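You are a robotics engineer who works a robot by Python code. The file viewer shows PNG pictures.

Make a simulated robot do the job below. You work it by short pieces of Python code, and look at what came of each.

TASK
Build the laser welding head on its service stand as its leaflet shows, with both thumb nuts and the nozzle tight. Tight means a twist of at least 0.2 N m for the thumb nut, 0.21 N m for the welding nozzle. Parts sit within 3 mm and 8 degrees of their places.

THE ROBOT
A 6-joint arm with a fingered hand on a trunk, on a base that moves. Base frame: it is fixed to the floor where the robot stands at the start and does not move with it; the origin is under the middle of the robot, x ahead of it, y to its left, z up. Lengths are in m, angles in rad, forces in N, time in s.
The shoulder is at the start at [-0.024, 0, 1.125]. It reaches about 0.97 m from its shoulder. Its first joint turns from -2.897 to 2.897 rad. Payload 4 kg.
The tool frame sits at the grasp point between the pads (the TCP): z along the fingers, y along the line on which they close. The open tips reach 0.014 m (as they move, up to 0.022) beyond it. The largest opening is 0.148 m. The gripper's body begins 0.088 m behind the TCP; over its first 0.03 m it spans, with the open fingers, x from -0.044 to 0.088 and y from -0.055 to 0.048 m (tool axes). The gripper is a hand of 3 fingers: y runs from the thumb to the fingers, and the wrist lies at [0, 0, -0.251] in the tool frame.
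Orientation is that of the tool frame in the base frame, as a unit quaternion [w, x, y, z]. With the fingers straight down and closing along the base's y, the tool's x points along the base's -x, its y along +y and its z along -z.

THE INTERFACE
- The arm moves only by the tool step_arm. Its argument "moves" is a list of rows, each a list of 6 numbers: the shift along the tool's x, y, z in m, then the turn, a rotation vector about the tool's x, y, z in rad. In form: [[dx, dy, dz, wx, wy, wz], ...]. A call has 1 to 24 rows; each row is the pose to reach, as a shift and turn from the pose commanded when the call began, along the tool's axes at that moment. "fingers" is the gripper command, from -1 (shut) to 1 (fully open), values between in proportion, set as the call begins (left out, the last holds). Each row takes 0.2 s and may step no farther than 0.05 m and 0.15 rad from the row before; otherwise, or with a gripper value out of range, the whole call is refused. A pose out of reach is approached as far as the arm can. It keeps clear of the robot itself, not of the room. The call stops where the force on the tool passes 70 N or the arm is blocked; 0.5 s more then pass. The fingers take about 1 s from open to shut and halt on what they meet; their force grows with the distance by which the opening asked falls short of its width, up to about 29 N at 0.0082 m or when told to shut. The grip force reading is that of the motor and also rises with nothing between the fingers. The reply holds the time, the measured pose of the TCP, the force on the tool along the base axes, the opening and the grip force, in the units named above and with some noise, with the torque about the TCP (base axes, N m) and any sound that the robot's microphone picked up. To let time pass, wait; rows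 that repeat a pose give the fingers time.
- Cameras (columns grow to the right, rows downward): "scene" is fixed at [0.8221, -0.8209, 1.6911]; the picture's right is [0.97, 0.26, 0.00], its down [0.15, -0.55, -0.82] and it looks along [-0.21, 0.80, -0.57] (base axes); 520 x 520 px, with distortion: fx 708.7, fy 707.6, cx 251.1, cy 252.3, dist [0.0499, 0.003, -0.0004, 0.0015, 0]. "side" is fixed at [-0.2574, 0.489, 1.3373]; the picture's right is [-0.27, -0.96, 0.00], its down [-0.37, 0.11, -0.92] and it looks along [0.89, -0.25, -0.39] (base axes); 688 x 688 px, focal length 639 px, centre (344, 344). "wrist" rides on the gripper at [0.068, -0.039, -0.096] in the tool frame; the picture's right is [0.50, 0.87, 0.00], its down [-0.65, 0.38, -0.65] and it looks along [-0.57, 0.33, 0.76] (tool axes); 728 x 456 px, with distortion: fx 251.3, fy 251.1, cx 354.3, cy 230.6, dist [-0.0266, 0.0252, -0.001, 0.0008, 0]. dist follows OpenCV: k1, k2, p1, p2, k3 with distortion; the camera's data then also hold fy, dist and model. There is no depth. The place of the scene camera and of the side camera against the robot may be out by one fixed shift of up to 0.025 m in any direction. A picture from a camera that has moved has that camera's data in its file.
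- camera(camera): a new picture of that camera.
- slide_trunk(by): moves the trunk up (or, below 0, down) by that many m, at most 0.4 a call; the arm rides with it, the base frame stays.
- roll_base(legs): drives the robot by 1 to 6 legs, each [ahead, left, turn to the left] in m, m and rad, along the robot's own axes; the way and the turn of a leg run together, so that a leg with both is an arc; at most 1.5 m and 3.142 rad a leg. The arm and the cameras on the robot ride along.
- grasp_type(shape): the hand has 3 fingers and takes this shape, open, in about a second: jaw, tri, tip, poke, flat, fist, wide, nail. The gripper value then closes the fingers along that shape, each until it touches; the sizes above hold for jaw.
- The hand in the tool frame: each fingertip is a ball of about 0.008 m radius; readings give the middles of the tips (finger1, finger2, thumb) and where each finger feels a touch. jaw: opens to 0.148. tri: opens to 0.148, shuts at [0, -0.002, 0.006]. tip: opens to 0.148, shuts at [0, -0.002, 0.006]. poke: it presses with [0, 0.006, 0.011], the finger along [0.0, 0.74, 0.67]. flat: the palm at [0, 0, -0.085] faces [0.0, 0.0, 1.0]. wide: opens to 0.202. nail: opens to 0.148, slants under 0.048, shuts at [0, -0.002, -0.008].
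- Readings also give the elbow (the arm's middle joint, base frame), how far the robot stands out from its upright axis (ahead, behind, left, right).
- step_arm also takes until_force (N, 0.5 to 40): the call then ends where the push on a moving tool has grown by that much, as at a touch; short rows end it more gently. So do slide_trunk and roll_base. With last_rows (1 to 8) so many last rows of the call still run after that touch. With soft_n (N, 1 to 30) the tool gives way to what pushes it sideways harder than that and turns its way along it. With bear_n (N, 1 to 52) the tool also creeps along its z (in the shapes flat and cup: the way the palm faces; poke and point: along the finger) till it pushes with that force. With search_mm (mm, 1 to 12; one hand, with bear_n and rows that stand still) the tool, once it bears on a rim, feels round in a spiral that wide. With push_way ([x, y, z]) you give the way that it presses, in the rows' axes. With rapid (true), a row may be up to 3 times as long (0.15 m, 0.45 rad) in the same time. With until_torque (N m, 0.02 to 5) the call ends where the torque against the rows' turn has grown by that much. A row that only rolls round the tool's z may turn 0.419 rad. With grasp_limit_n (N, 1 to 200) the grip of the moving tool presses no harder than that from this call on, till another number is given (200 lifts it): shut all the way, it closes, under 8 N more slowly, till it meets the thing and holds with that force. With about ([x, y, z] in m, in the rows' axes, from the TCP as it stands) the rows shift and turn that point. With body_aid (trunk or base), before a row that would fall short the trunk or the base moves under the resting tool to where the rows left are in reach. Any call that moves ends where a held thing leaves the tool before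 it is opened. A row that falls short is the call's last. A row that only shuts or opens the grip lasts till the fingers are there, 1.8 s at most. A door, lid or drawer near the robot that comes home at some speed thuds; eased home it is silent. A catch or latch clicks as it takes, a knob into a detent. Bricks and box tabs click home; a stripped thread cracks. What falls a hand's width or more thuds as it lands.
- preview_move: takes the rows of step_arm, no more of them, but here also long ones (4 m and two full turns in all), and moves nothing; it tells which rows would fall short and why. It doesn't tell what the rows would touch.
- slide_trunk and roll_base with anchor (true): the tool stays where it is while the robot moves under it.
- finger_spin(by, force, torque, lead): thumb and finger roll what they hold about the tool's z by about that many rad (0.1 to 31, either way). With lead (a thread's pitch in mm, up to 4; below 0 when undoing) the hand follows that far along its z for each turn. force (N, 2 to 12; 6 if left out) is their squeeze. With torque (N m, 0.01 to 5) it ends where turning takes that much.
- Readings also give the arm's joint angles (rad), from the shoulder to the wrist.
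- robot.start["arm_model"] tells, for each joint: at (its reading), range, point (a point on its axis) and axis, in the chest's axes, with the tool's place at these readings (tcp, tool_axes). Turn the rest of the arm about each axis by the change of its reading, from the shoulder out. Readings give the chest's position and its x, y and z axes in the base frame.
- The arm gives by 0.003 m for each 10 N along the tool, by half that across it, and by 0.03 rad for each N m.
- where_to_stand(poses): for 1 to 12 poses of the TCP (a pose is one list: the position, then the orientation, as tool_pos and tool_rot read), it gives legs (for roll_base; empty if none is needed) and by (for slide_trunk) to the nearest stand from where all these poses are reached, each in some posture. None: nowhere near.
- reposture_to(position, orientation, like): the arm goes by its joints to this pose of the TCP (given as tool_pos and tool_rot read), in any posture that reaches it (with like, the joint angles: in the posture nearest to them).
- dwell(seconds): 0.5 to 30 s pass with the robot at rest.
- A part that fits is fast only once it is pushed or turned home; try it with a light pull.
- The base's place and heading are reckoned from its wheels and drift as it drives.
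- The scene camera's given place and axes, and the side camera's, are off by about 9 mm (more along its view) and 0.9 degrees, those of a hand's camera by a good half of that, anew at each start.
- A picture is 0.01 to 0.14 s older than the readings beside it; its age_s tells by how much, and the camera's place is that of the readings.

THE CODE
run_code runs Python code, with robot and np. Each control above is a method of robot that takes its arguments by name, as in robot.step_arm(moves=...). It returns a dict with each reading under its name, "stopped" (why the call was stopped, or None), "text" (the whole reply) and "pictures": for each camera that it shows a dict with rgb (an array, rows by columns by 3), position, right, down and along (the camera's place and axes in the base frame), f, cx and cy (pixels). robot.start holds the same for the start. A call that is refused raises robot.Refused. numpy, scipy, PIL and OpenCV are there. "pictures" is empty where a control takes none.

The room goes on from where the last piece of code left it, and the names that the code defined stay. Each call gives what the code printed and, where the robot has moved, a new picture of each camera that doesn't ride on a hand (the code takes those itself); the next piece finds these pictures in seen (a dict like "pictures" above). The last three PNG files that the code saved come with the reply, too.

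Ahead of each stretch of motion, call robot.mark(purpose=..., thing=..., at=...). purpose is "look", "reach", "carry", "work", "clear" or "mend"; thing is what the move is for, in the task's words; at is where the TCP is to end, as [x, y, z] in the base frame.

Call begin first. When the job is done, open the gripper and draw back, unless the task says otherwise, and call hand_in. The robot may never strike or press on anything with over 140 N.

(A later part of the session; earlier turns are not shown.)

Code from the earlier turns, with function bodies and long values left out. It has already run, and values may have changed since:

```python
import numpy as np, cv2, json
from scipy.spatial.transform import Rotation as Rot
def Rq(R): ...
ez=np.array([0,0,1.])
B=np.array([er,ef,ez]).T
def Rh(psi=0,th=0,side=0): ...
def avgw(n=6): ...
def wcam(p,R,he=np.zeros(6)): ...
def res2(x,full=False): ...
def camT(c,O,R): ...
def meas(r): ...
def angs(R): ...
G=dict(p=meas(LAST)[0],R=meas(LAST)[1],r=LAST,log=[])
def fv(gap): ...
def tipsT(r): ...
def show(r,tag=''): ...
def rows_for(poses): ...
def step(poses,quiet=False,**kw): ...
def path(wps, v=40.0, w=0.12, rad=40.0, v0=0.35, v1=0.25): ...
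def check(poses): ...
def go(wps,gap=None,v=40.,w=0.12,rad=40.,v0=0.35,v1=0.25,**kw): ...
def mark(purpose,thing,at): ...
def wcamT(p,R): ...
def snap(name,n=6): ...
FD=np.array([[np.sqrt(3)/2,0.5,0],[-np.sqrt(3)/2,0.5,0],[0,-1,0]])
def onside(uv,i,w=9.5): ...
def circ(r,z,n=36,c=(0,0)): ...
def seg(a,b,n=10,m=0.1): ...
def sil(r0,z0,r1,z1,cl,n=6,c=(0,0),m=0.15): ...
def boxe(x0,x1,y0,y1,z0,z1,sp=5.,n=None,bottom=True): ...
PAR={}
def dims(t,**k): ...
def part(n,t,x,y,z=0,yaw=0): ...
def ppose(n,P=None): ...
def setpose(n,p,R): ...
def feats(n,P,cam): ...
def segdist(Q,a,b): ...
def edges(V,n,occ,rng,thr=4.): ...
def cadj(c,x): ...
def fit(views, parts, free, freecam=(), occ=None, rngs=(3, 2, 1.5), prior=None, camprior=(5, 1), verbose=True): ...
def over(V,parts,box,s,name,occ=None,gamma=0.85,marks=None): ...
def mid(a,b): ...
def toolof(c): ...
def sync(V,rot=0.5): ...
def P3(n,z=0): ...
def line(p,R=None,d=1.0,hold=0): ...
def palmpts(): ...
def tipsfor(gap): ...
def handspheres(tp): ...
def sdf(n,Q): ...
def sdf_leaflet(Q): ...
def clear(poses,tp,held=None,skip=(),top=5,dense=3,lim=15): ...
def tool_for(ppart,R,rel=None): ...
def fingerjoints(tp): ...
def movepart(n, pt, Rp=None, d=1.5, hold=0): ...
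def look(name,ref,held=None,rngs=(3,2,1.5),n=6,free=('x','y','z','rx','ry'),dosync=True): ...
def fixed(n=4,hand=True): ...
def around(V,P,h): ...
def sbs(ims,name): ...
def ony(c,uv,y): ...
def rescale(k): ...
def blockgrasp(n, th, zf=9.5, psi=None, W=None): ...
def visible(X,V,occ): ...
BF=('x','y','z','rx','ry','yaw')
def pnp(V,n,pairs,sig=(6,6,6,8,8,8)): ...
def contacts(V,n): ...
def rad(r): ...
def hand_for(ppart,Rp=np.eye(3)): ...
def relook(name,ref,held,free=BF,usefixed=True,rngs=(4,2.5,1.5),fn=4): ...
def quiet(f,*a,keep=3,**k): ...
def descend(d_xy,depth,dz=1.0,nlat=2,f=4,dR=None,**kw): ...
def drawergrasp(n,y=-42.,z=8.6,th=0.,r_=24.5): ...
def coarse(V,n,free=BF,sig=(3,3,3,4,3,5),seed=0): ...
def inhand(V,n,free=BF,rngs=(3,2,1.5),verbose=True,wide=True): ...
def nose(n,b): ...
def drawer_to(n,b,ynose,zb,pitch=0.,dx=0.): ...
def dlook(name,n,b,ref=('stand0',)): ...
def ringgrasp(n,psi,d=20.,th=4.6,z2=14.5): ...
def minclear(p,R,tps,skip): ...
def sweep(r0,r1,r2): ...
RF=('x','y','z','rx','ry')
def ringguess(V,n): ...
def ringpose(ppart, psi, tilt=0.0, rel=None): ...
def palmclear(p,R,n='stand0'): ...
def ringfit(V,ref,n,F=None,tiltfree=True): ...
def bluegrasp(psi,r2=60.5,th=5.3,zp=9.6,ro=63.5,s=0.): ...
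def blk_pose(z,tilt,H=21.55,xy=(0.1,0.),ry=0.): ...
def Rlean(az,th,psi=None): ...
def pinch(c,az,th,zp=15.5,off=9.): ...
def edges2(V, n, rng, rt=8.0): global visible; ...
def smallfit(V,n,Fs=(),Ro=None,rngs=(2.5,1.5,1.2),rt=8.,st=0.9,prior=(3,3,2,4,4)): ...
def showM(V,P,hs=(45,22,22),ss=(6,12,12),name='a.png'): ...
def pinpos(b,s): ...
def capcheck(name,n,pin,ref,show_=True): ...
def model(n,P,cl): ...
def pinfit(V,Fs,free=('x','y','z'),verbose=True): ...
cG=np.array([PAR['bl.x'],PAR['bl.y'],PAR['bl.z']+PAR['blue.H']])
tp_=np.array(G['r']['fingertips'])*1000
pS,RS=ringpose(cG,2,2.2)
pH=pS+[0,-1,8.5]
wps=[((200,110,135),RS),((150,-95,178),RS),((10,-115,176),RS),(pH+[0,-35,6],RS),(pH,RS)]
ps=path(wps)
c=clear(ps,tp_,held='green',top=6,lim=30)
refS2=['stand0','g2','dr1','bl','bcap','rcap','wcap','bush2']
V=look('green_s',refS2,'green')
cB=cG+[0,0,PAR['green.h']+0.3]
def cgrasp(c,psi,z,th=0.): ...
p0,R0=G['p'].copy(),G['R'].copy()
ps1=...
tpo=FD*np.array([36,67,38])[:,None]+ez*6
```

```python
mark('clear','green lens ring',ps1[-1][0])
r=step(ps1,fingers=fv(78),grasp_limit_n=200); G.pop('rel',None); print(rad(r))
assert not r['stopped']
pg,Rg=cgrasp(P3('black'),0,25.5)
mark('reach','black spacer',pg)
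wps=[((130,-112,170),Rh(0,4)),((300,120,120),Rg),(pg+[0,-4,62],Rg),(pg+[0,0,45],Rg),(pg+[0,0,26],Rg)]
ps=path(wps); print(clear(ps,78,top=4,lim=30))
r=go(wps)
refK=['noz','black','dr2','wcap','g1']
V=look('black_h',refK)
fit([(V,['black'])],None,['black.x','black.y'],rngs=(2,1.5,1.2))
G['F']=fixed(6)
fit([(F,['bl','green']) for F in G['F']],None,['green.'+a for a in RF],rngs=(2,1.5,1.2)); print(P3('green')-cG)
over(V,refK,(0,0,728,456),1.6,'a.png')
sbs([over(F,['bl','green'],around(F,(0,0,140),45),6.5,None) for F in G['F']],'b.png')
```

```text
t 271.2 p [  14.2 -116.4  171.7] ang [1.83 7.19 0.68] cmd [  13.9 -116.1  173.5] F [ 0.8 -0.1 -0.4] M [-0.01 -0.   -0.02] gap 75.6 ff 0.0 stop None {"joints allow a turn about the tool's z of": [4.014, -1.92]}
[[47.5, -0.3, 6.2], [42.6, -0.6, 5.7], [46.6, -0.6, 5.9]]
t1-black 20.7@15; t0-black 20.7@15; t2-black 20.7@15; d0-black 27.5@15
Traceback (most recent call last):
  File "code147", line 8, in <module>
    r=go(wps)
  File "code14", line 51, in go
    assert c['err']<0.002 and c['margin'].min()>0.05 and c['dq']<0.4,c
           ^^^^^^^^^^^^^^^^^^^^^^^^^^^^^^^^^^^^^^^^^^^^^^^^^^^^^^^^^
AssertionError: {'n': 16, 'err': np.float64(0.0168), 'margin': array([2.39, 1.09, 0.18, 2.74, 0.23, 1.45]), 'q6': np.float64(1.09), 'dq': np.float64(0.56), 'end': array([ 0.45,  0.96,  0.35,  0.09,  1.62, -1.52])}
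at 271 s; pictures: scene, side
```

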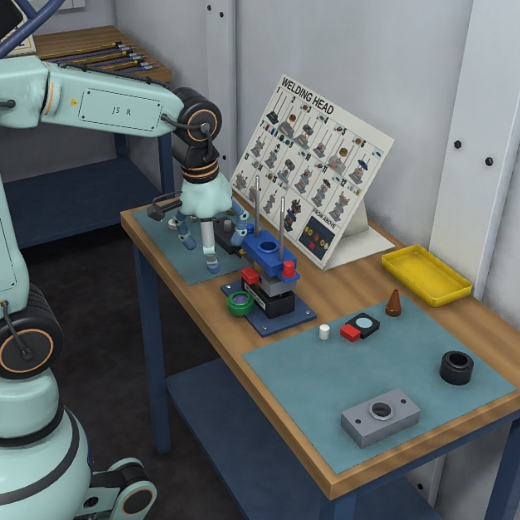

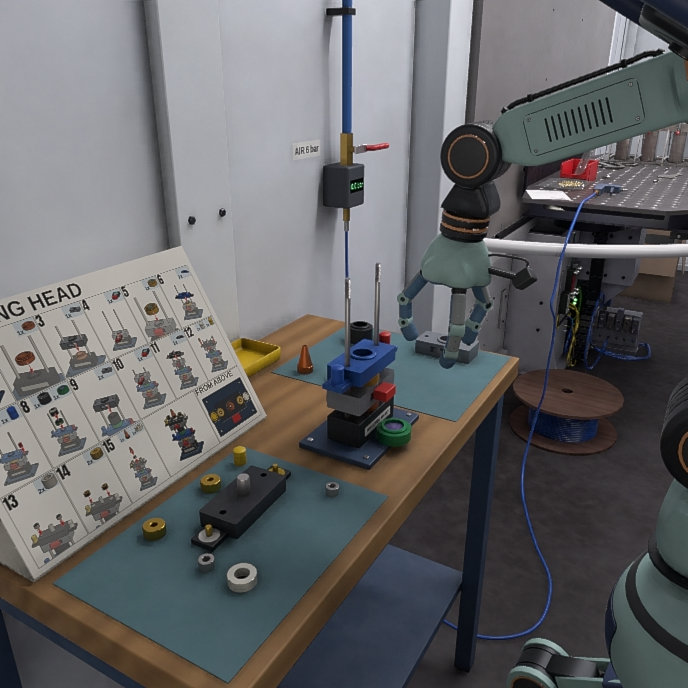

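```python
print(G['r']['text'])
V=look('mis1',['stand0','g2','dr1','bl','bcap','rcap','wcap','bush2'])
G['F']=fixed(8)
over(V,['stand0','g2','dr1','bl','bcap','rcap','wcap','bush2'],(0,0,728,456),1.8,'a.png')
sbs([over(F,['bl','dr1','g2','stand0'],around(F,(0,-40,60),65),6,None) for F in G['F']],'b.png')
```

```text
t: 271.2
tool_pos: [0.4925, 0.1404, 0.9953]
tool_rot: [0.053, -0.14, 0.988, 0.034]
force: [0.5, -0.6, -0.4]
moment: [-0.01, 0.01, -0.02]
finger_gap: 0.0756
finger_force: 0.0
shape: jaw
fingertips: [[0.0413, 0.0235, 0.0062], [-0.0366, 0.0218, 0.0057], [-0.0006, -0.0466, 0.0059]]
joint angles: [-0.038, -0.377, 0.0, 2.091, -0.017, 1.087, -1.063]
elbow: [0.2311, -0.1186, 1.3278]
joints allow a turn about the tool's z of: [4.014, -1.92]
trunk travel left (down, up): [-0.105, 0.212]
robot x, y, heading: [0.2701, -0.0781, 0.743]
stands out: [0.383, 0.318, 0.34, 0.26]
chest position: [0.2219, -0.1197, 0.9603]
chest axes: [[0.7191, 0.6613, -0.2135], [-0.6769, 0.7361, 0.0], [0.1572, 0.1445, 0.9769]]
mis1 meas [  14.2 -116.4  171.7] [1.83 7.19 0.68] from cam [  13.7 -116.6  172.9] [1.74 7.1  0.45] cmd [  13.9 -116.1  173.5] [1.83 7.1  0.42]
n 612 med 0.27 
  cam 0 [-0.37 -0.42  1.43 -0.19  0.06  0.05] [0.29 0.26 0.25 0.07 0.03 0.07]
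vision [  13.36 -116.99  174.2 ] [1.85 6.94 0.45] minus meas [-0.81 -0.55  2.48] minus cmd [-0.51 -0.85  0.69]
at 271 s; pictures: a.png, b.png
```

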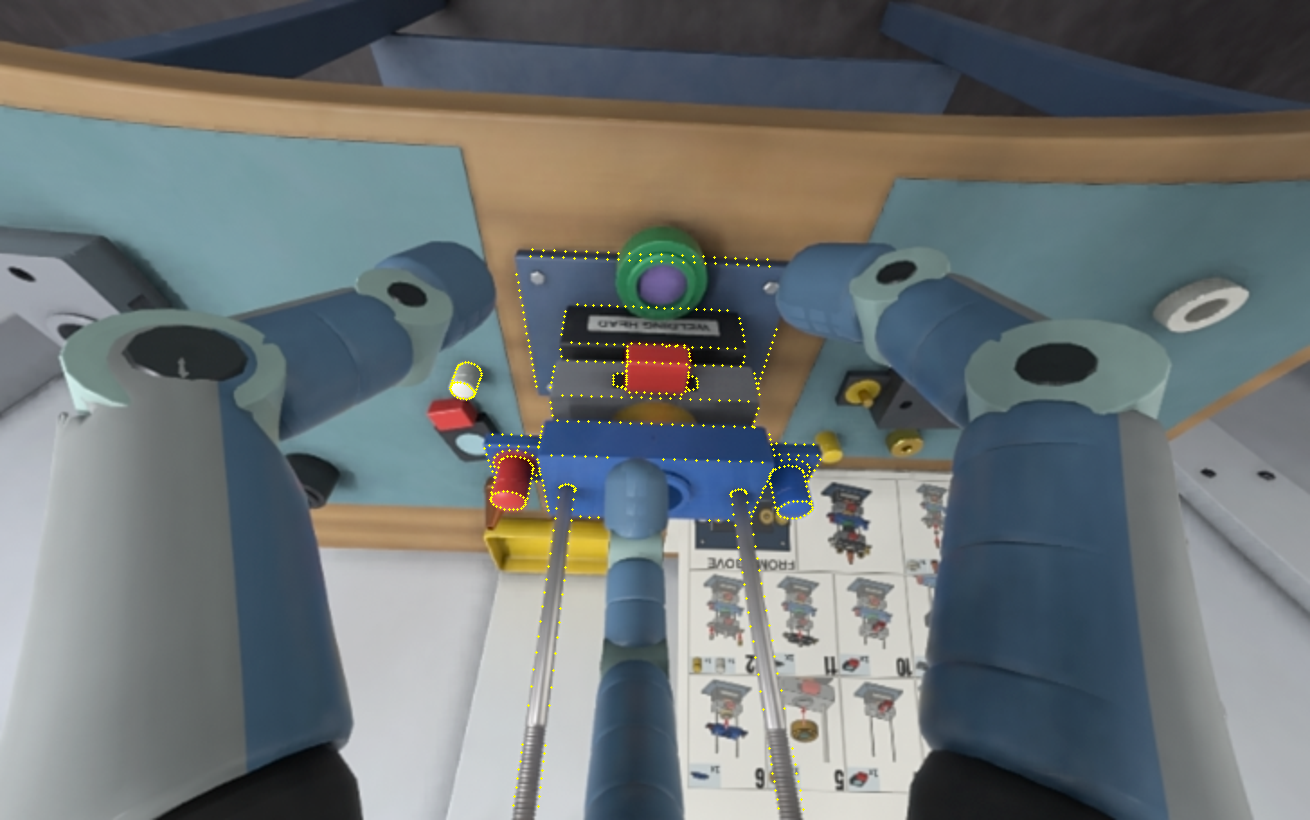

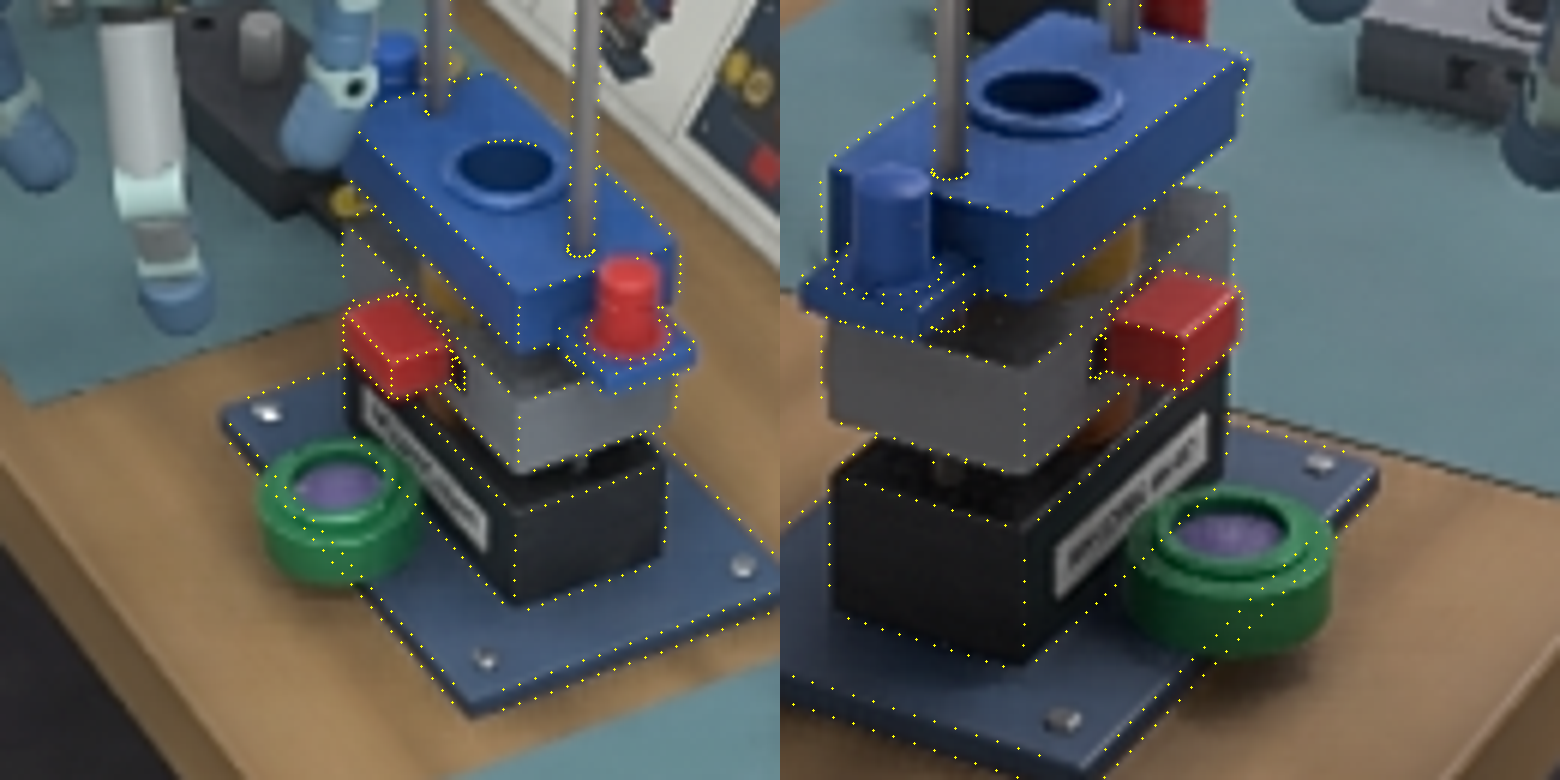

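```python
setpose('green',np.array([-1.5,-56,7.1]),np.eye(3))
fit([(V,['green'])]+[(F,['green']) for F in G['F']],None,['green.'+a for a in RF],rngs=(6,4,2.5,1.5,1.2))
fit([(V,['dr1','bl'])]+[(F,['dr1','bl']) for F in G['F']],None,['dr1.x','dr1.y','dr1.z','dr1.yaw']+['bl.'+a for a in BF],rngs=(2,1.5,1.2))
sbs([over(V,['green'],around(V,P3('green')+[0,0,10],45),6,None)]+[over(F,['green'],around(F,P3('green')+[0,0,10],30),9,None) for F in G['F']],'b.png')
for th in (4,5,6.5):
    pg,Rg=pinch(P3('green'),270,th,zp=12.8,off=18)
    print(th,pg.round(1),clear([(pg+[0,0,30],Rg),(pg,Rg)],76,top=6),'|',clear([(pg,Rg)]*2,56,top=4,skip=('green',)),check([(pg,Rg)])['err'])
```

```text
n 340 med 0.22 green.x=-2.77(0.14) green.y=-56.60(0.18) green.z=9.63(0.16) green.rx=0.40(0.44) green.ry=-0.79(0.45)
n 690 med 0.17 dr1.x=0.38(0.37) dr1.y=0.62(0.20) dr1.z=71.72(0.21) dr1.yaw=-0.65(0.50) bl.x=-0.22(0.09) bl.y=-0.40(0.16) bl.z=108.15(0.10) bl.rx=-0.13(0.23) bl.ry=-0.08(0.11) bl.yaw=0.06(0.15)
4 [ -2.8 -75.   27.2] palm-bl 4.5@1; t1-green 5.6@1; t2-green 5.9@1; t1-stand0 7.7@1; t2-stand0 7.7@1; d1-green 7.9@1 | palm-bl 4.5@0; t1-stand0 7.4@0; t2-stand0 7.4@0; f1-g2 9.9@0 0.0
5 [ -2.8 -75.   26.8] t1-green 5.6@1; t2-green 5.9@1; palm-bl 6.2@1; t2-stand0 7.8@1; t1-stand0 7.8@1; d1-green 7.9@1 | palm-bl 6.2@0; t1-stand0 7.4@0; t2-stand0 7.4@0; t0-mat 9.8@0 0.0
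6.5 [ -2.8 -75.2  26.4] t1-green 5.6@1; t2-green 5.9@1; t0-mat 7.2@1; t1-stand0 7.9@1; t2-stand0 7.9@1; d1-green 7.9@1 | t2-stand0 7.4@0; t1-stand0 7.4@0; t0-mat 8.4@0; palm-bl 8.8@0 0.0
at 271 s; pictures: b.png
```

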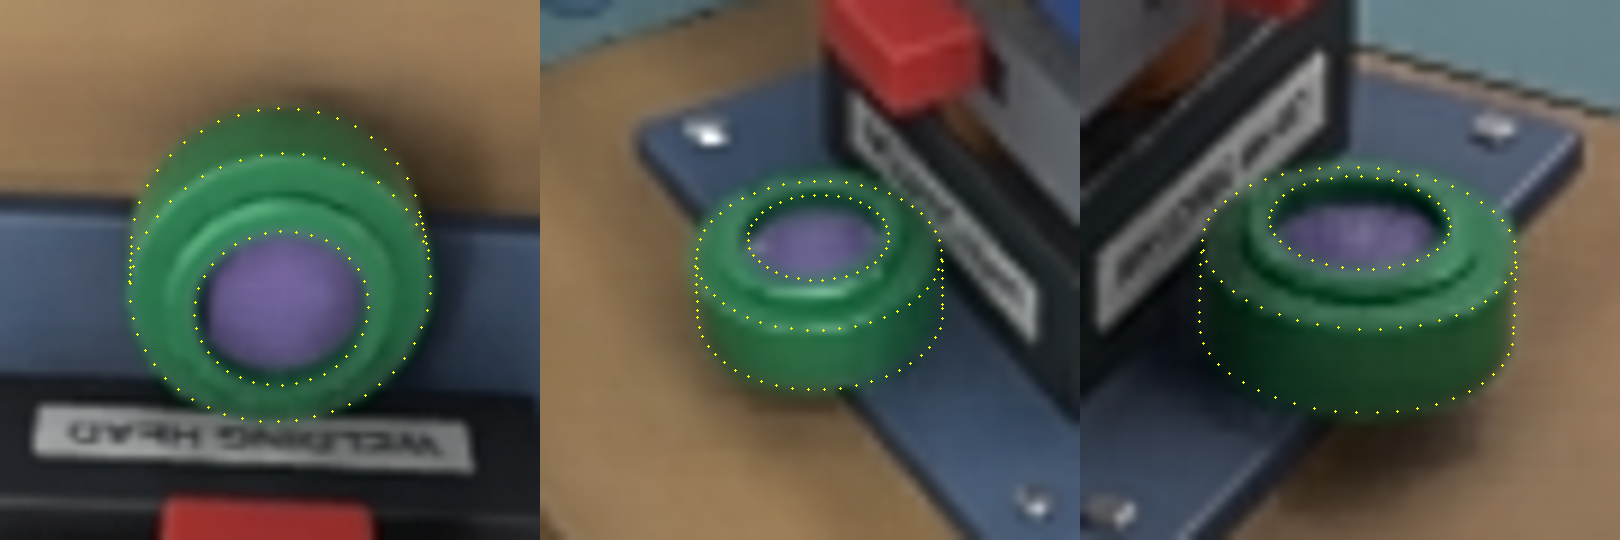

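```python
pg,Rg=pinch(P3('green'),270,5.5,zp=12.2,off=18)
wps=[((3,-115,125),Rh(45,5,2)),(pg+[0,-22,55],Rg),(pg+[0,-3,22],Rg)]
ps=path(wps); print(check(ps)); c=clear(ps,76,top=5,lim=30); print(c)
mark('mend','green lens ring',pg)
r=go(wps,gap=76)
V=look('green2_h',['stand0','g2','dr1','bl','wcap','bush2','tp'])
sv=dict(PAR); fit([(V,['green'])],None,['green.x','green.y'],rngs=(3,2,1.5,1.2))
over(V,['stand0','g2','dr1','bl','green','bush2','tp'],(0,0,728,456),1.6,'a.png')
```

```text
{'n': 12, 'err': np.float64(0.0), 'margin': array([2.78, 1.09, 0.37, 2.83, 0.92, 0.98]), 'q6': np.float64(0.75), 'dq': np.float64(0.12), 'end': array([-0.08, -0.11,  2.19, -0.03,  0.75, -2.02])}
f1-g2 13.8@11; f2-g2 14.0@11; t2-green 14.5@11; t1-green 14.8@11; f1-bl 15.1@11
 t 274.1 p [ -4.3 -78.2  43.6] ang [59.92  2.48  4.68] cmd [ -2.8 -78.1  48.1] F [ 0.6 -0.4 -0.1] M [ 0.   -0.01 -0.06] gap 76.0 ff 0.0 stop None {"joints allow a turn about the tool's z of": [4.887, -0.873]}
green2_h meas [ -4.3 -78.2  43.6] [59.92  2.48  4.68] from cam [ -3.8 -77.9  45.4] [59.94  2.64  4.53] cmd [ -2.8 -78.1  48.1] [60.    2.76  4.77]
n 368 med 0.23 
  cam 0 [-0.42  0.61 -0.38 -0.09 -0.08  0.14] [0.12 0.14 0.11 0.07 0.03 0.03]
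vision [ -3.69 -77.75  46.11] [60.1   2.51  4.61] minus meas [0.57 0.45 2.49] minus cmd [-0.92  0.34 -1.97]
n 106 med 0.16 green.x=-1.51(0.07) green.y=-56.66(0.07)
at 274 s; pictures: scene, side, a.png
```

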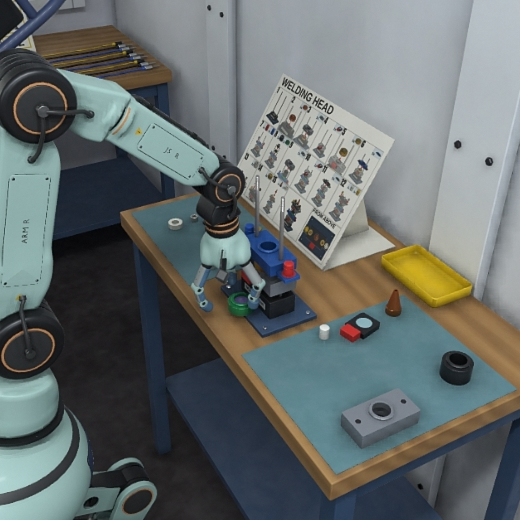

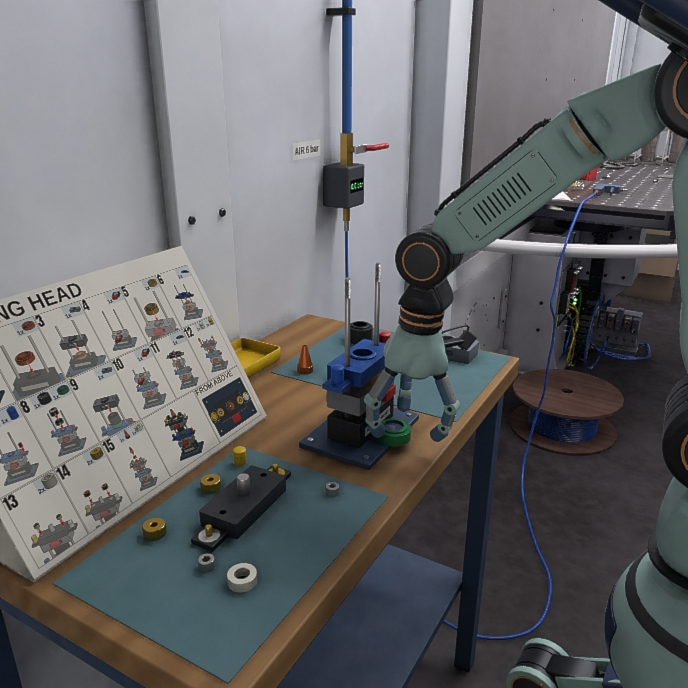

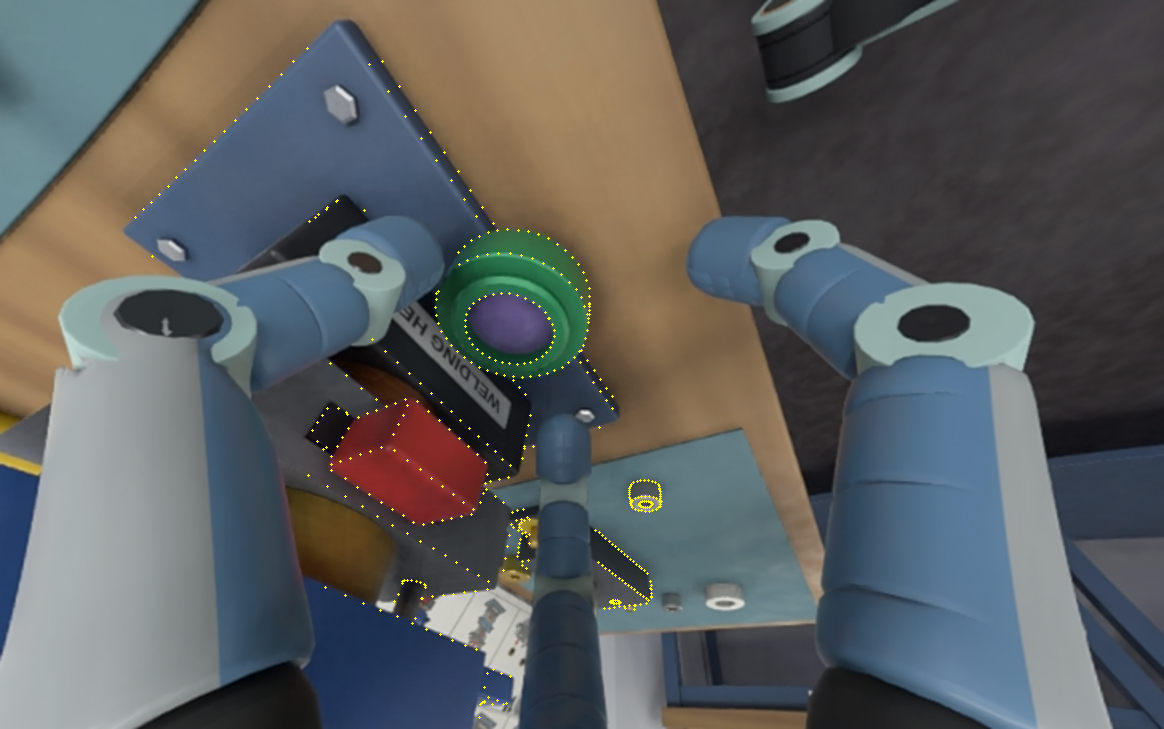

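```python
G['F']=fixed(6)
fit([(V,['green'])]+[(F,['green']) for F in G['F']],None,['green.'+a for a in RF],rngs=(2,1.5,1.2))
pg,Rg=pinch(P3('green'),270,5.5,zp=11.8,off=18)
d=pg-G['p']; print(d); d[:2]*=0.8
p0=G['p'].copy()
ps=[(p0+[d[0]*a,d[1]*a,d[2]*b],G['R']) for a,b in ((0.5,0.15),(1,0.4),(1,0.65),(1,0.85),(1,0.95),(1,1))]
r=step(ps,until_force=3)
V=look('green2_g',['stand0','g2','dr1','bl','wcap','bush2','tp','green'])
contacts(V,'green'); print(pg-G['p'])
```

```text
n 269 med 0.19 green.x=-2.43(0.15) green.y=-56.00(0.13) green.z=8.71(0.14) green.rx=0.78(0.31) green.ry=0.62(0.34)
[  1.2511   3.2522 -21.36  ]
 t 275.6 p [ -0.8 -74.6  24.7] ang [59.92  2.48  4.68] cmd [ -2.7 -75.1  24.8] F [-0.6  0.1  0. ] M [ 0.05 -0.03  0.04] gap 76.0 ff 0.2 stop None {"joints allow a turn about the tool's z of": [4.887, -0.873]}
green2_g meas [ -0.8 -74.6  24.7] [59.92  2.48  4.68] from cam [ -0.8 -74.2  24.3] [59.93  2.55  4.51] cmd [ -2.7 -75.1  24.8] [60.03  2.57  4.64]
n 403 med 0.18 
  cam 0 [1.09 0.59 1.15 0.24 0.03 0.14] [0.1  0.13 0.12 0.07 0.03 0.03]
vision [ -1.   -74.05  26.04] [60.1   2.68  4.79] minus meas [-0.24  0.57  1.31] minus cmd [1.68 1.1  1.28]
tips in part [[1.2, -63.0, 7.8], [-38.8, 5.4, 12.0], [40.9, 5.5, 12.9]] touch []
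[-1.4303 -0.4507 -1.2803]
at 276 s; pictures: scene, side
```

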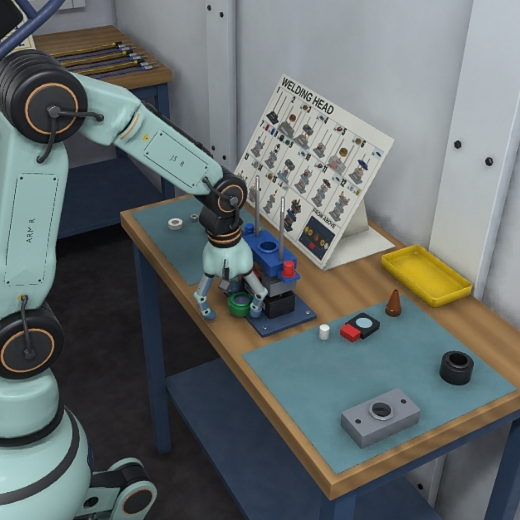

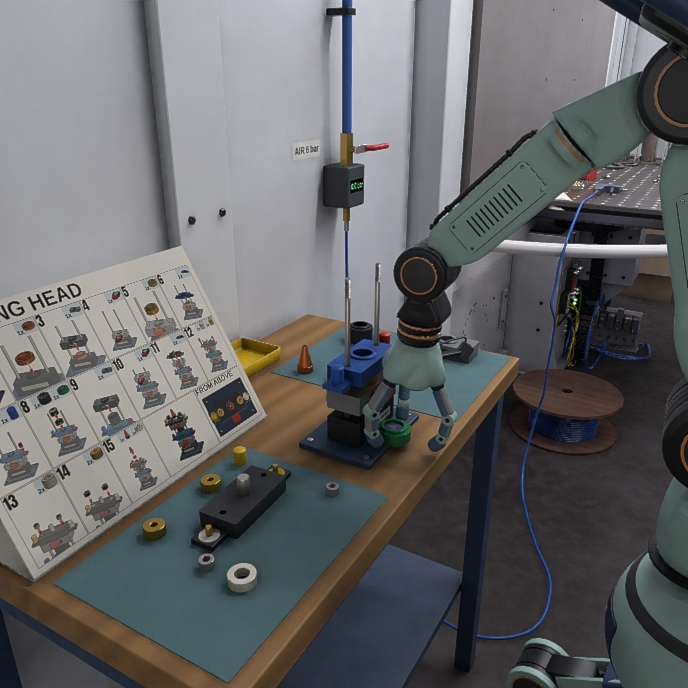

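```python
p0=G['p'].copy()
r=step([(p0+[-0.7,-0.2,-0.7],G['R'])]*3,fingers=-1,grasp_limit_n=7); print(rad(r))
r=step([(G['p'],G['R'])]*5,fingers=-1,grasp_limit_n=11); print(rad(r))
V=look('green2_c',['stand0','g2','dr1','bl','wcap','bush2','tp']); G['F']=fixed(5)
fit([(V,['green'])]+[(F,['green']) for F in G['F']],None,['green.'+a for a in RF],rngs=(5,3,2,1.5,1.2)); contacts(V,'green')
over(V,['green'],(250,130,470,330),4,'a.png')
```

```text
t 277.3 p [ -1.4 -75.1  22.3] ang [59.92  2.48  4.68] cmd [ -1.7 -74.2  25.3] F [-0.7  0.4 -0.9] M [-0.04 -0.    0.04] gap 54.9 ff 0.0 stop None {'mean force': [-0.08, 0.26, -0.04], "joints allow a turn about the tool's z of": [4.887, -0.873]}
[[25.1, 0.3, 6.1], [39.9, -0.7, 5.7], [37.9, -0.1, 6.2]]
 t 278.9 p [ -0.6 -76.   23.2] ang [59.92  2.43  4.57] cmd [ -1.7 -74.2  25.3] F [ 0.  -3.1  0.5] M [-0.01  0.02  0.02] gap 44.9 ff 10.8 stop None {'mean force': [-0.91, -0.82, 0.1], 'touch': [[0.0036, 0.0021, 0.0059], [-0.0286, 0.0138, 0.0051], [-0.0032, -0.0303, 0.0047]], "joints allow a turn about the tool's z of": [4.887, -0.873]}
[[11.2, -0.8, 4.7], [35.4, -0.7, 4.6], [34.6, 1.1, 5.1]]
green2_c meas [ -0.6 -76.   23.2] [59.92  2.43  4.57] from cam [  0.1 -74.9  23.5] [59.9   2.57  4.57] cmd [ -1.7 -74.2  25.3] [60.03  2.61  4.7 ]
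n 320 med 0.2 
  cam 0 [ 0.5  -0.1   0.07 -0.06  0.04  0.18] [0.11 0.13 0.13 0.07 0.03 0.03]
vision [ -0.82 -75.11  24.61] [60.13  2.54  4.55] minus meas [-0.21  0.93  1.39] minus cmd [ 0.88 -0.86 -0.72]
n 172 med 0.17 green.x=-2.73(0.19) green.y=-53.85(0.17) green.z=8.91(0.16) green.rx=-0.24(0.32) green.ry=0.39(0.41)
tips in part [[2.7, -32.0, 9.9], [-29.2, -3.9, 12.4], [32.3, -4.5, 12.3]] touch [[1.8, -24.9, 9.4], [-24.5, -3.1, 12.0], [26.4, -3.0, 12.8]]
at 279 s; pictures: scene, side, a.png
```

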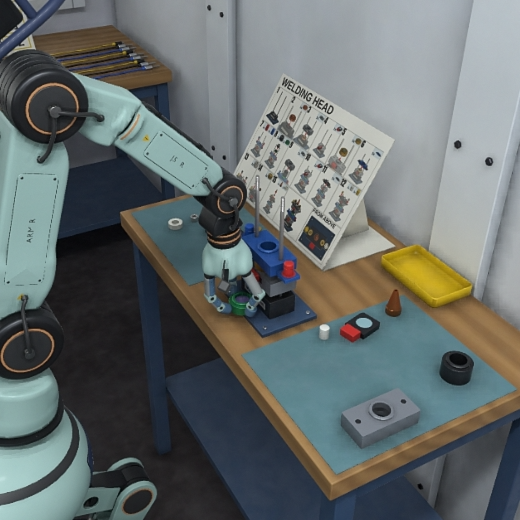

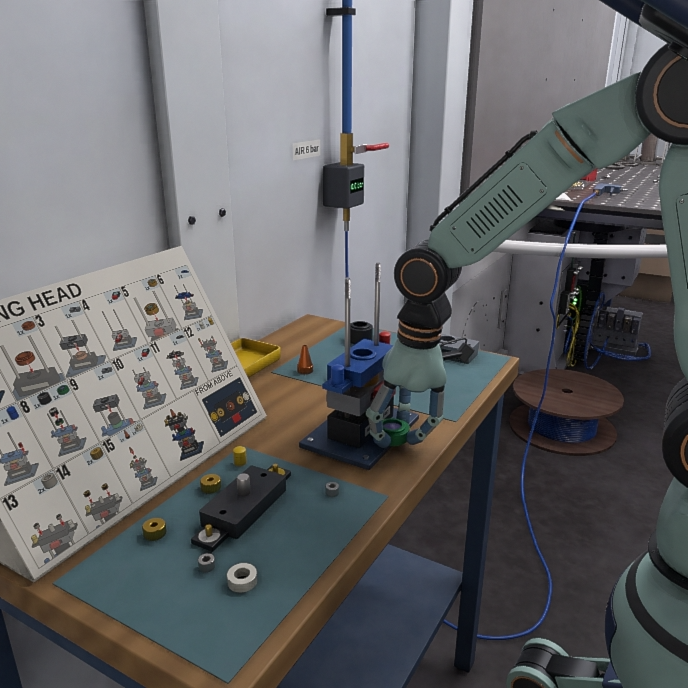

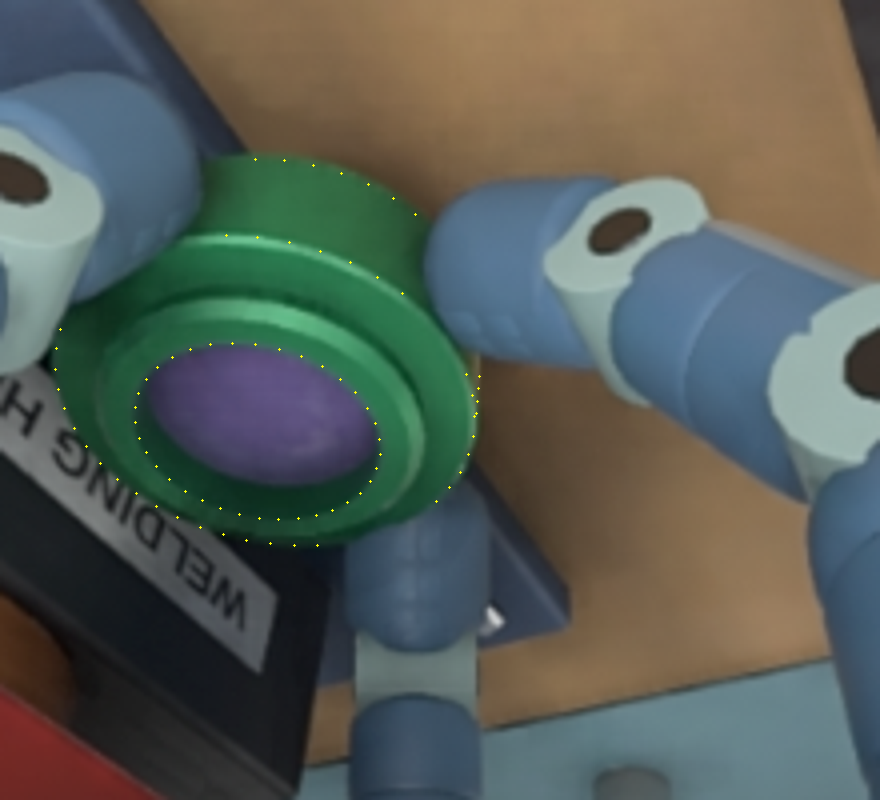

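```python
p,R=toolof(V['cam']); pp,Rp=ppose('green'); G['rel']=(R.T@(pp-p),R.T@Rp); print(B.T@G['rel'][0])
p0=G['p'].copy()
r=step([(p0+[0,-1.5,1.5],G['R']),(p0+[0,-3.5,4],G['R']),(p0+[0,-4,5],G['R'])]); print(rad(r))
V=look('green2_l',['stand0','g2','dr1','bl','wcap','bush2','tp'],'green'); contacts(V,'green')
```

```text
[16.158  11.512  17.5639]
 t 279.7 p [ -1.7 -79.9  27.8] ang [59.83  2.33  4.62] cmd [ -0.8 -79.1  29.6] F [ 0.1 -5.3 -1.3] M [-0.08  0.01 -0.03] gap 42.0 ff 11.1 stop None {'touch': [[0.0003, 0.0014, 0.0057], [-0.0249, 0.013, 0.005], [-0.004, -0.0288, 0.0046]], "joints allow a turn about the tool's z of": [4.887, -0.873]}
[[6.0, -0.1, 2.5], [32.3, -1.5, 5.1], [31.2, -0.1, 5.2]]
green2_l meas [ -1.7 -79.9  27.8] [59.83  2.33  4.62] from cam [  0.1 -79.3  28.5] [59.89  2.48  4.35] cmd [ -0.8 -79.1  29.6] [60.04  2.54  4.58]
n 320 med 0.23 
  cam 0 [ 0.3  -0.69  1.24 -0.06  0.02  0.1 ] [0.12 0.15 0.14 0.08 0.03 0.03]
score 0.64 n 73 med 0.11 green.x=-1.80(0.43) green.y=-56.78(0.38) green.z=14.26(0.45) green.rx=-9.94(0.34) green.ry=0.39(0.42)
in hand (right,fwd,along) [18.36 11.99 18.  ] lean fwd 7.19 side 13.32 yaw -60.23
vision [ -0.62 -80.19  30.26] [60.01  2.44  4.45] minus meas [ 1.07 -0.32  2.43] minus cmd [ 0.19 -1.08  0.64]
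tips in part [[1.3, -30.9, 7.8], [-27.5, -10.2, 10.4], [28.1, -9.3, 11.0]] touch [[0.1, -25.3, 6.0], [-22.6, -10.0, 10.6], [24.1, -7.3, 12.1]]
at 280 s; pictures: scene, side
```

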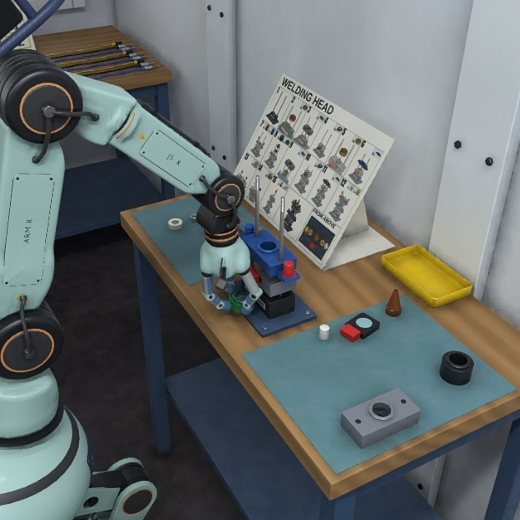

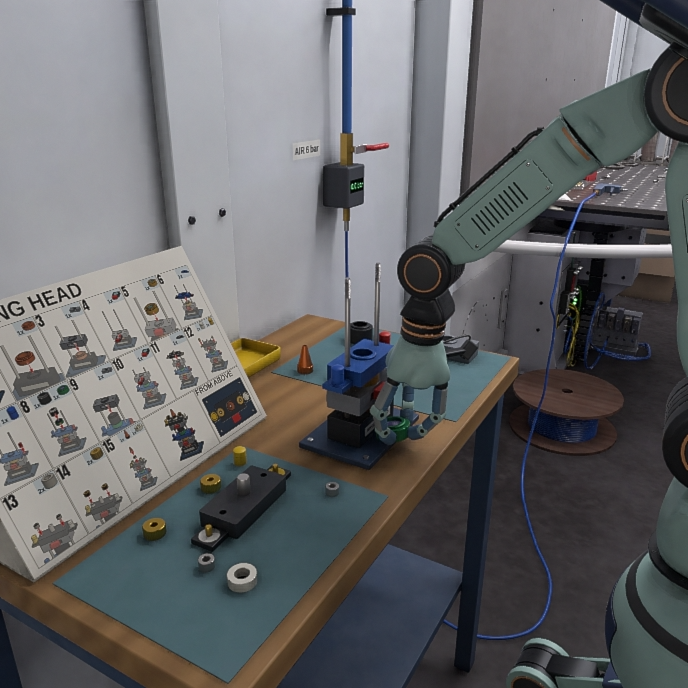

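```python
p0=G['p'].copy()
r=step([(p0+[0,1.5,-2.5],G['R']),(p0+[0,3,-5.2],G['R'])]); print(rad(r))
r=step([(G['p'],G['R'])]*2,fingers=fv(76),grasp_limit_n=200); print(rad(r)); G.pop('rel',None)
V=look('green3',['stand0','g2','dr1','bl','wcap','bush2','tp']); G['F']=fixed(5)
setpose('green',np.array([-2.5,-54.5,8.7]),np.eye(3))
fit([(V,['green'])]+[(F,['green']) for F in G['F']],None,['green.'+a for a in RF],rngs=(5,3,2,1.5,1.2)); contacts(V,'green')
over(V,['green'],(250,130,470,330),4,'a.png')
pg,Rg=pinch(P3('green'),270,7.2,zp=12.3,off=16); print(pg-G['p'],clear([(pg,Rg)]*2,76,top=5))
```

```text
t 280.6 p [ -2.3 -78.5  24.6] ang [59.51  2.31  4.25] cmd [ -0.6 -77.2  25.1] F [  2.3 -11.4  -0.9] M [ 0.01 -0.04 -0.18] gap 41.7 ff 11.0 stop None {'touch': [[0.0003, 0.0009, 0.0053], [-0.0245, 0.0142, 0.0046], [-0.0033, -0.0289, 0.0055]], "joints allow a turn about the tool's z of": [4.887, -0.873]}
[[7.2, -0.2, 4.1], [32.3, -1.6, 4.7], [31.6, -0.7, 3.5]]
 t 283.4 p [ -1.7 -81.1  22.7] ang [59.35  2.26  4.4 ] cmd [ -0.6 -77.2  25.1] F [-0.4  0.1  0. ] M [ 0.01 -0.02 -0.01] gap 76.5 ff 0.2 stop None {'mean force': [-0.75, -0.65, -0.23], "joints allow a turn about the tool's z of": [4.887, -0.873]}
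[[46.2, 0.5, 5.7], [45.8, 0.6, 6.1], [46.3, -0.2, 5.7]]
green3 meas [ -1.7 -81.1  22.7] [59.35  2.26  4.4 ] from cam [ -2.4 -82.1  23.3] [59.4   2.26  4.17] cmd [ -0.6 -77.2  25.1] [59.97  2.45  4.49]
n 318 med 0.22 
  cam 0 [-0.05 -2.03  0.46  0.03  0.07  0.07] [0.12 0.15 0.14 0.08 0.03 0.03]
vision [ -1.42 -81.    24.79] [59.64  2.4   4.34] minus meas [0.33 0.07 2.07] minus cmd [-0.8  -3.82 -0.26]
n 257 med 0.16 green.x=-2.33(0.12) green.y=-53.94(0.15) green.z=8.88(0.14) green.rx=0.48(0.27) green.ry=0.29(0.27)
tips in part [[0.1, -72.6, 6.9], [-38.3, -2.9, 11.6], [41.0, -3.5, 12.6]] touch []
[-0.908  10.4376  0.3314] palm-bl 5.4@0; t0-mat 5.5@0; t2-green 6.0@0; t1-green 6.1@0; t1-stand0 7.0@0
at 283 s; pictures: scene, side, a.png
```

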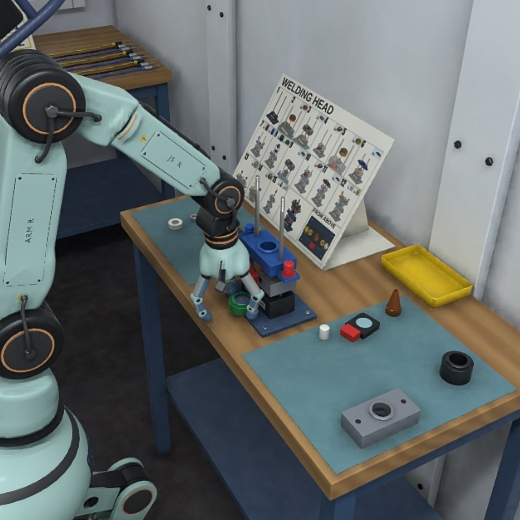

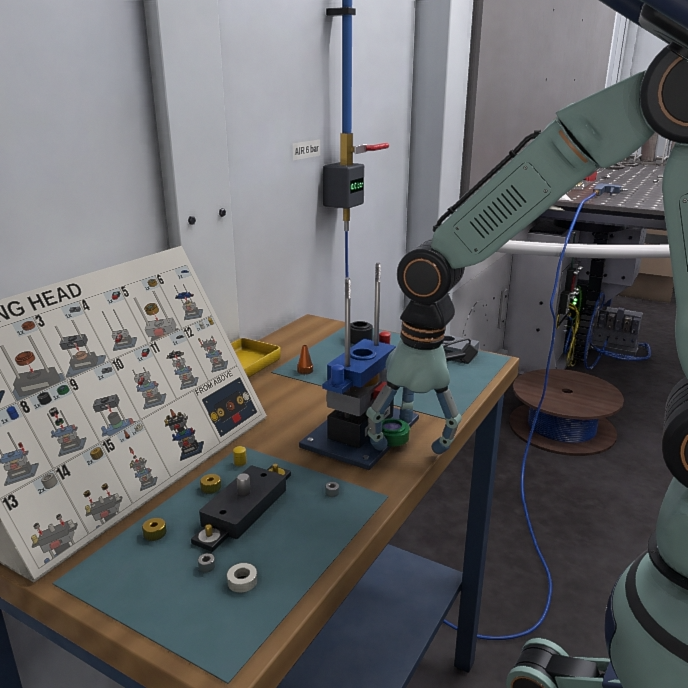

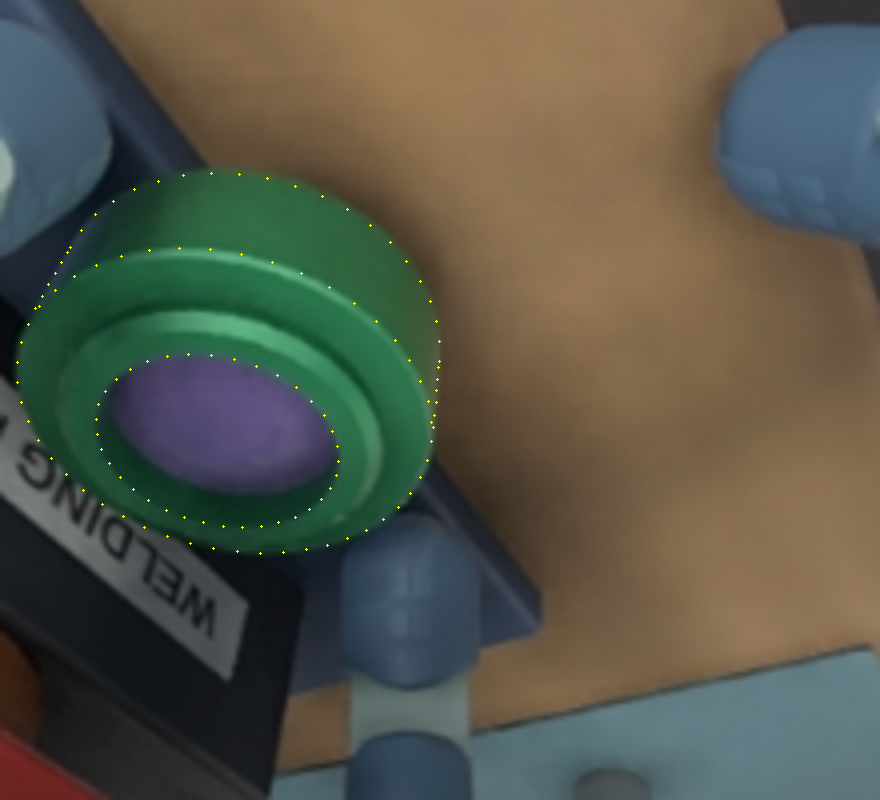

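```python
tgt=pg+[0,-2,0]
r=step(line(tgt,Rg,d=2.9),until_force=4)
V=look('green3g',['stand0','g2','dr1','bl','wcap','bush2','tp','green'])
contacts(V,'green'); print(pg-G['p'],clear([(G['p'],G['R'])]*2,76,top=2))
```

```text
t 284.5 p [ -3.4 -65.3  23.7] ang [60.06  3.84  6.74] cmd [ -2.3 -72.6  25.1] F [ 0.5 -0.1 -0.3] M [0.01 0.   0.04] gap 76.4 ff 0.1 stop None {"joints allow a turn about the tool's z of": [5.061, -0.873]}
green3g meas [ -3.4 -65.3  23.7] [60.06  3.84  6.74] from cam [ -3.2 -65.8  23. ] [60.11  3.99  6.62] cmd [ -2.3 -72.6  25.1] [60.    3.61  6.24]
n 283 med 0.44 
  cam 0 [ 0.46  1.54 -0.27 -0.19  0.41 -0.19] [0.13 0.15 0.21 0.1  0.03 0.04]
vision [ -2.73 -68.29  24.44] [59.84  4.08  6.17] minus meas [ 0.69 -2.97  0.72] minus cmd [-0.4   4.27 -0.68]
tips in part [[-1.1, -59.4, 4.5], [-39.8, 9.8, 12.5], [39.6, 9.5, 12.7]] touch []
[ 0.4047 -2.2727  0.6812] palm-bl 3.5@0; t0-mat 4.6@0
at 284 s; pictures: scene, side
```

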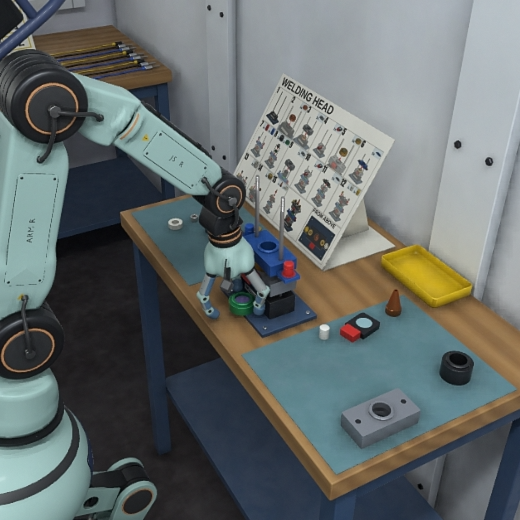

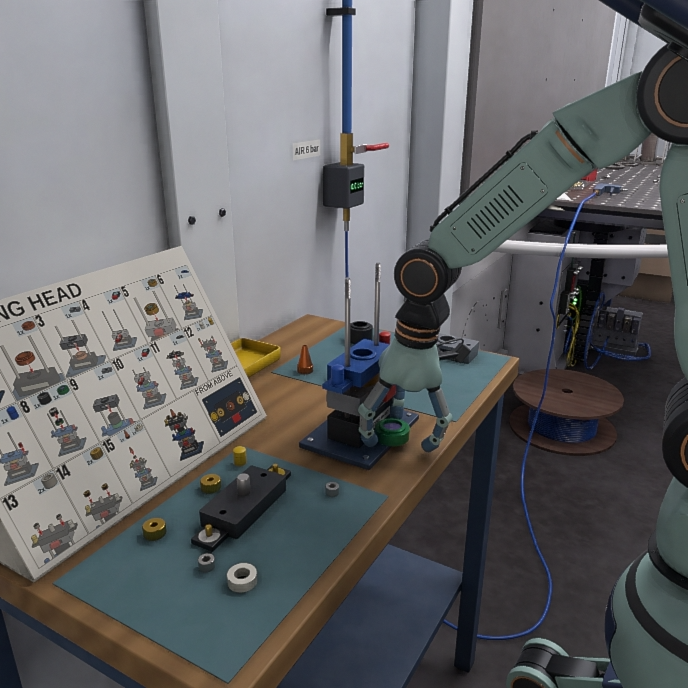

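```python
G['p']=np.array([-3,-65.5,25.])
V=look('green3g',['stand0','g2','dr1','bl','wcap','bush2','tp','green'],rngs=(5,3,2,1.5))
contacts(V,'green'); print(pg-G['p'],clear([(G['p'],G['R'])]*2,76,top=2))
over(V,['stand0','g2','dr1','bl','green','bush2','tp'],(0,0,728,456),1.6,'a.png')
```

```text
green3g meas [ -3.4 -65.3  23.7] [60.06  3.84  6.74] from cam [ -3.2 -65.8  23. ] [60.11  3.99  6.62] cmd [ -3.  -65.5  25. ] [59.95  3.95  6.35]
n 438 med 0.18 
  cam 0 [-0.01 -0.01  1.72 -0.06 -0.16  0.28] [0.08 0.1  0.09 0.06 0.02 0.03]
vision [ -3.13 -65.92  25.86] [60.33  3.76  6.6 ] minus meas [ 0.29 -0.6   2.13] minus cmd [-0.13 -0.42  0.86]
tips in part [[-1.0, -57.0, 5.7], [-40.4, 11.9, 13.7], [39.0, 12.2, 14.5]] touch []
[ 0.8038 -4.6474 -0.7319] palm-bl 1.4@0; f2-stand0 2.9@0
at 284 s; pictures: a.png
```

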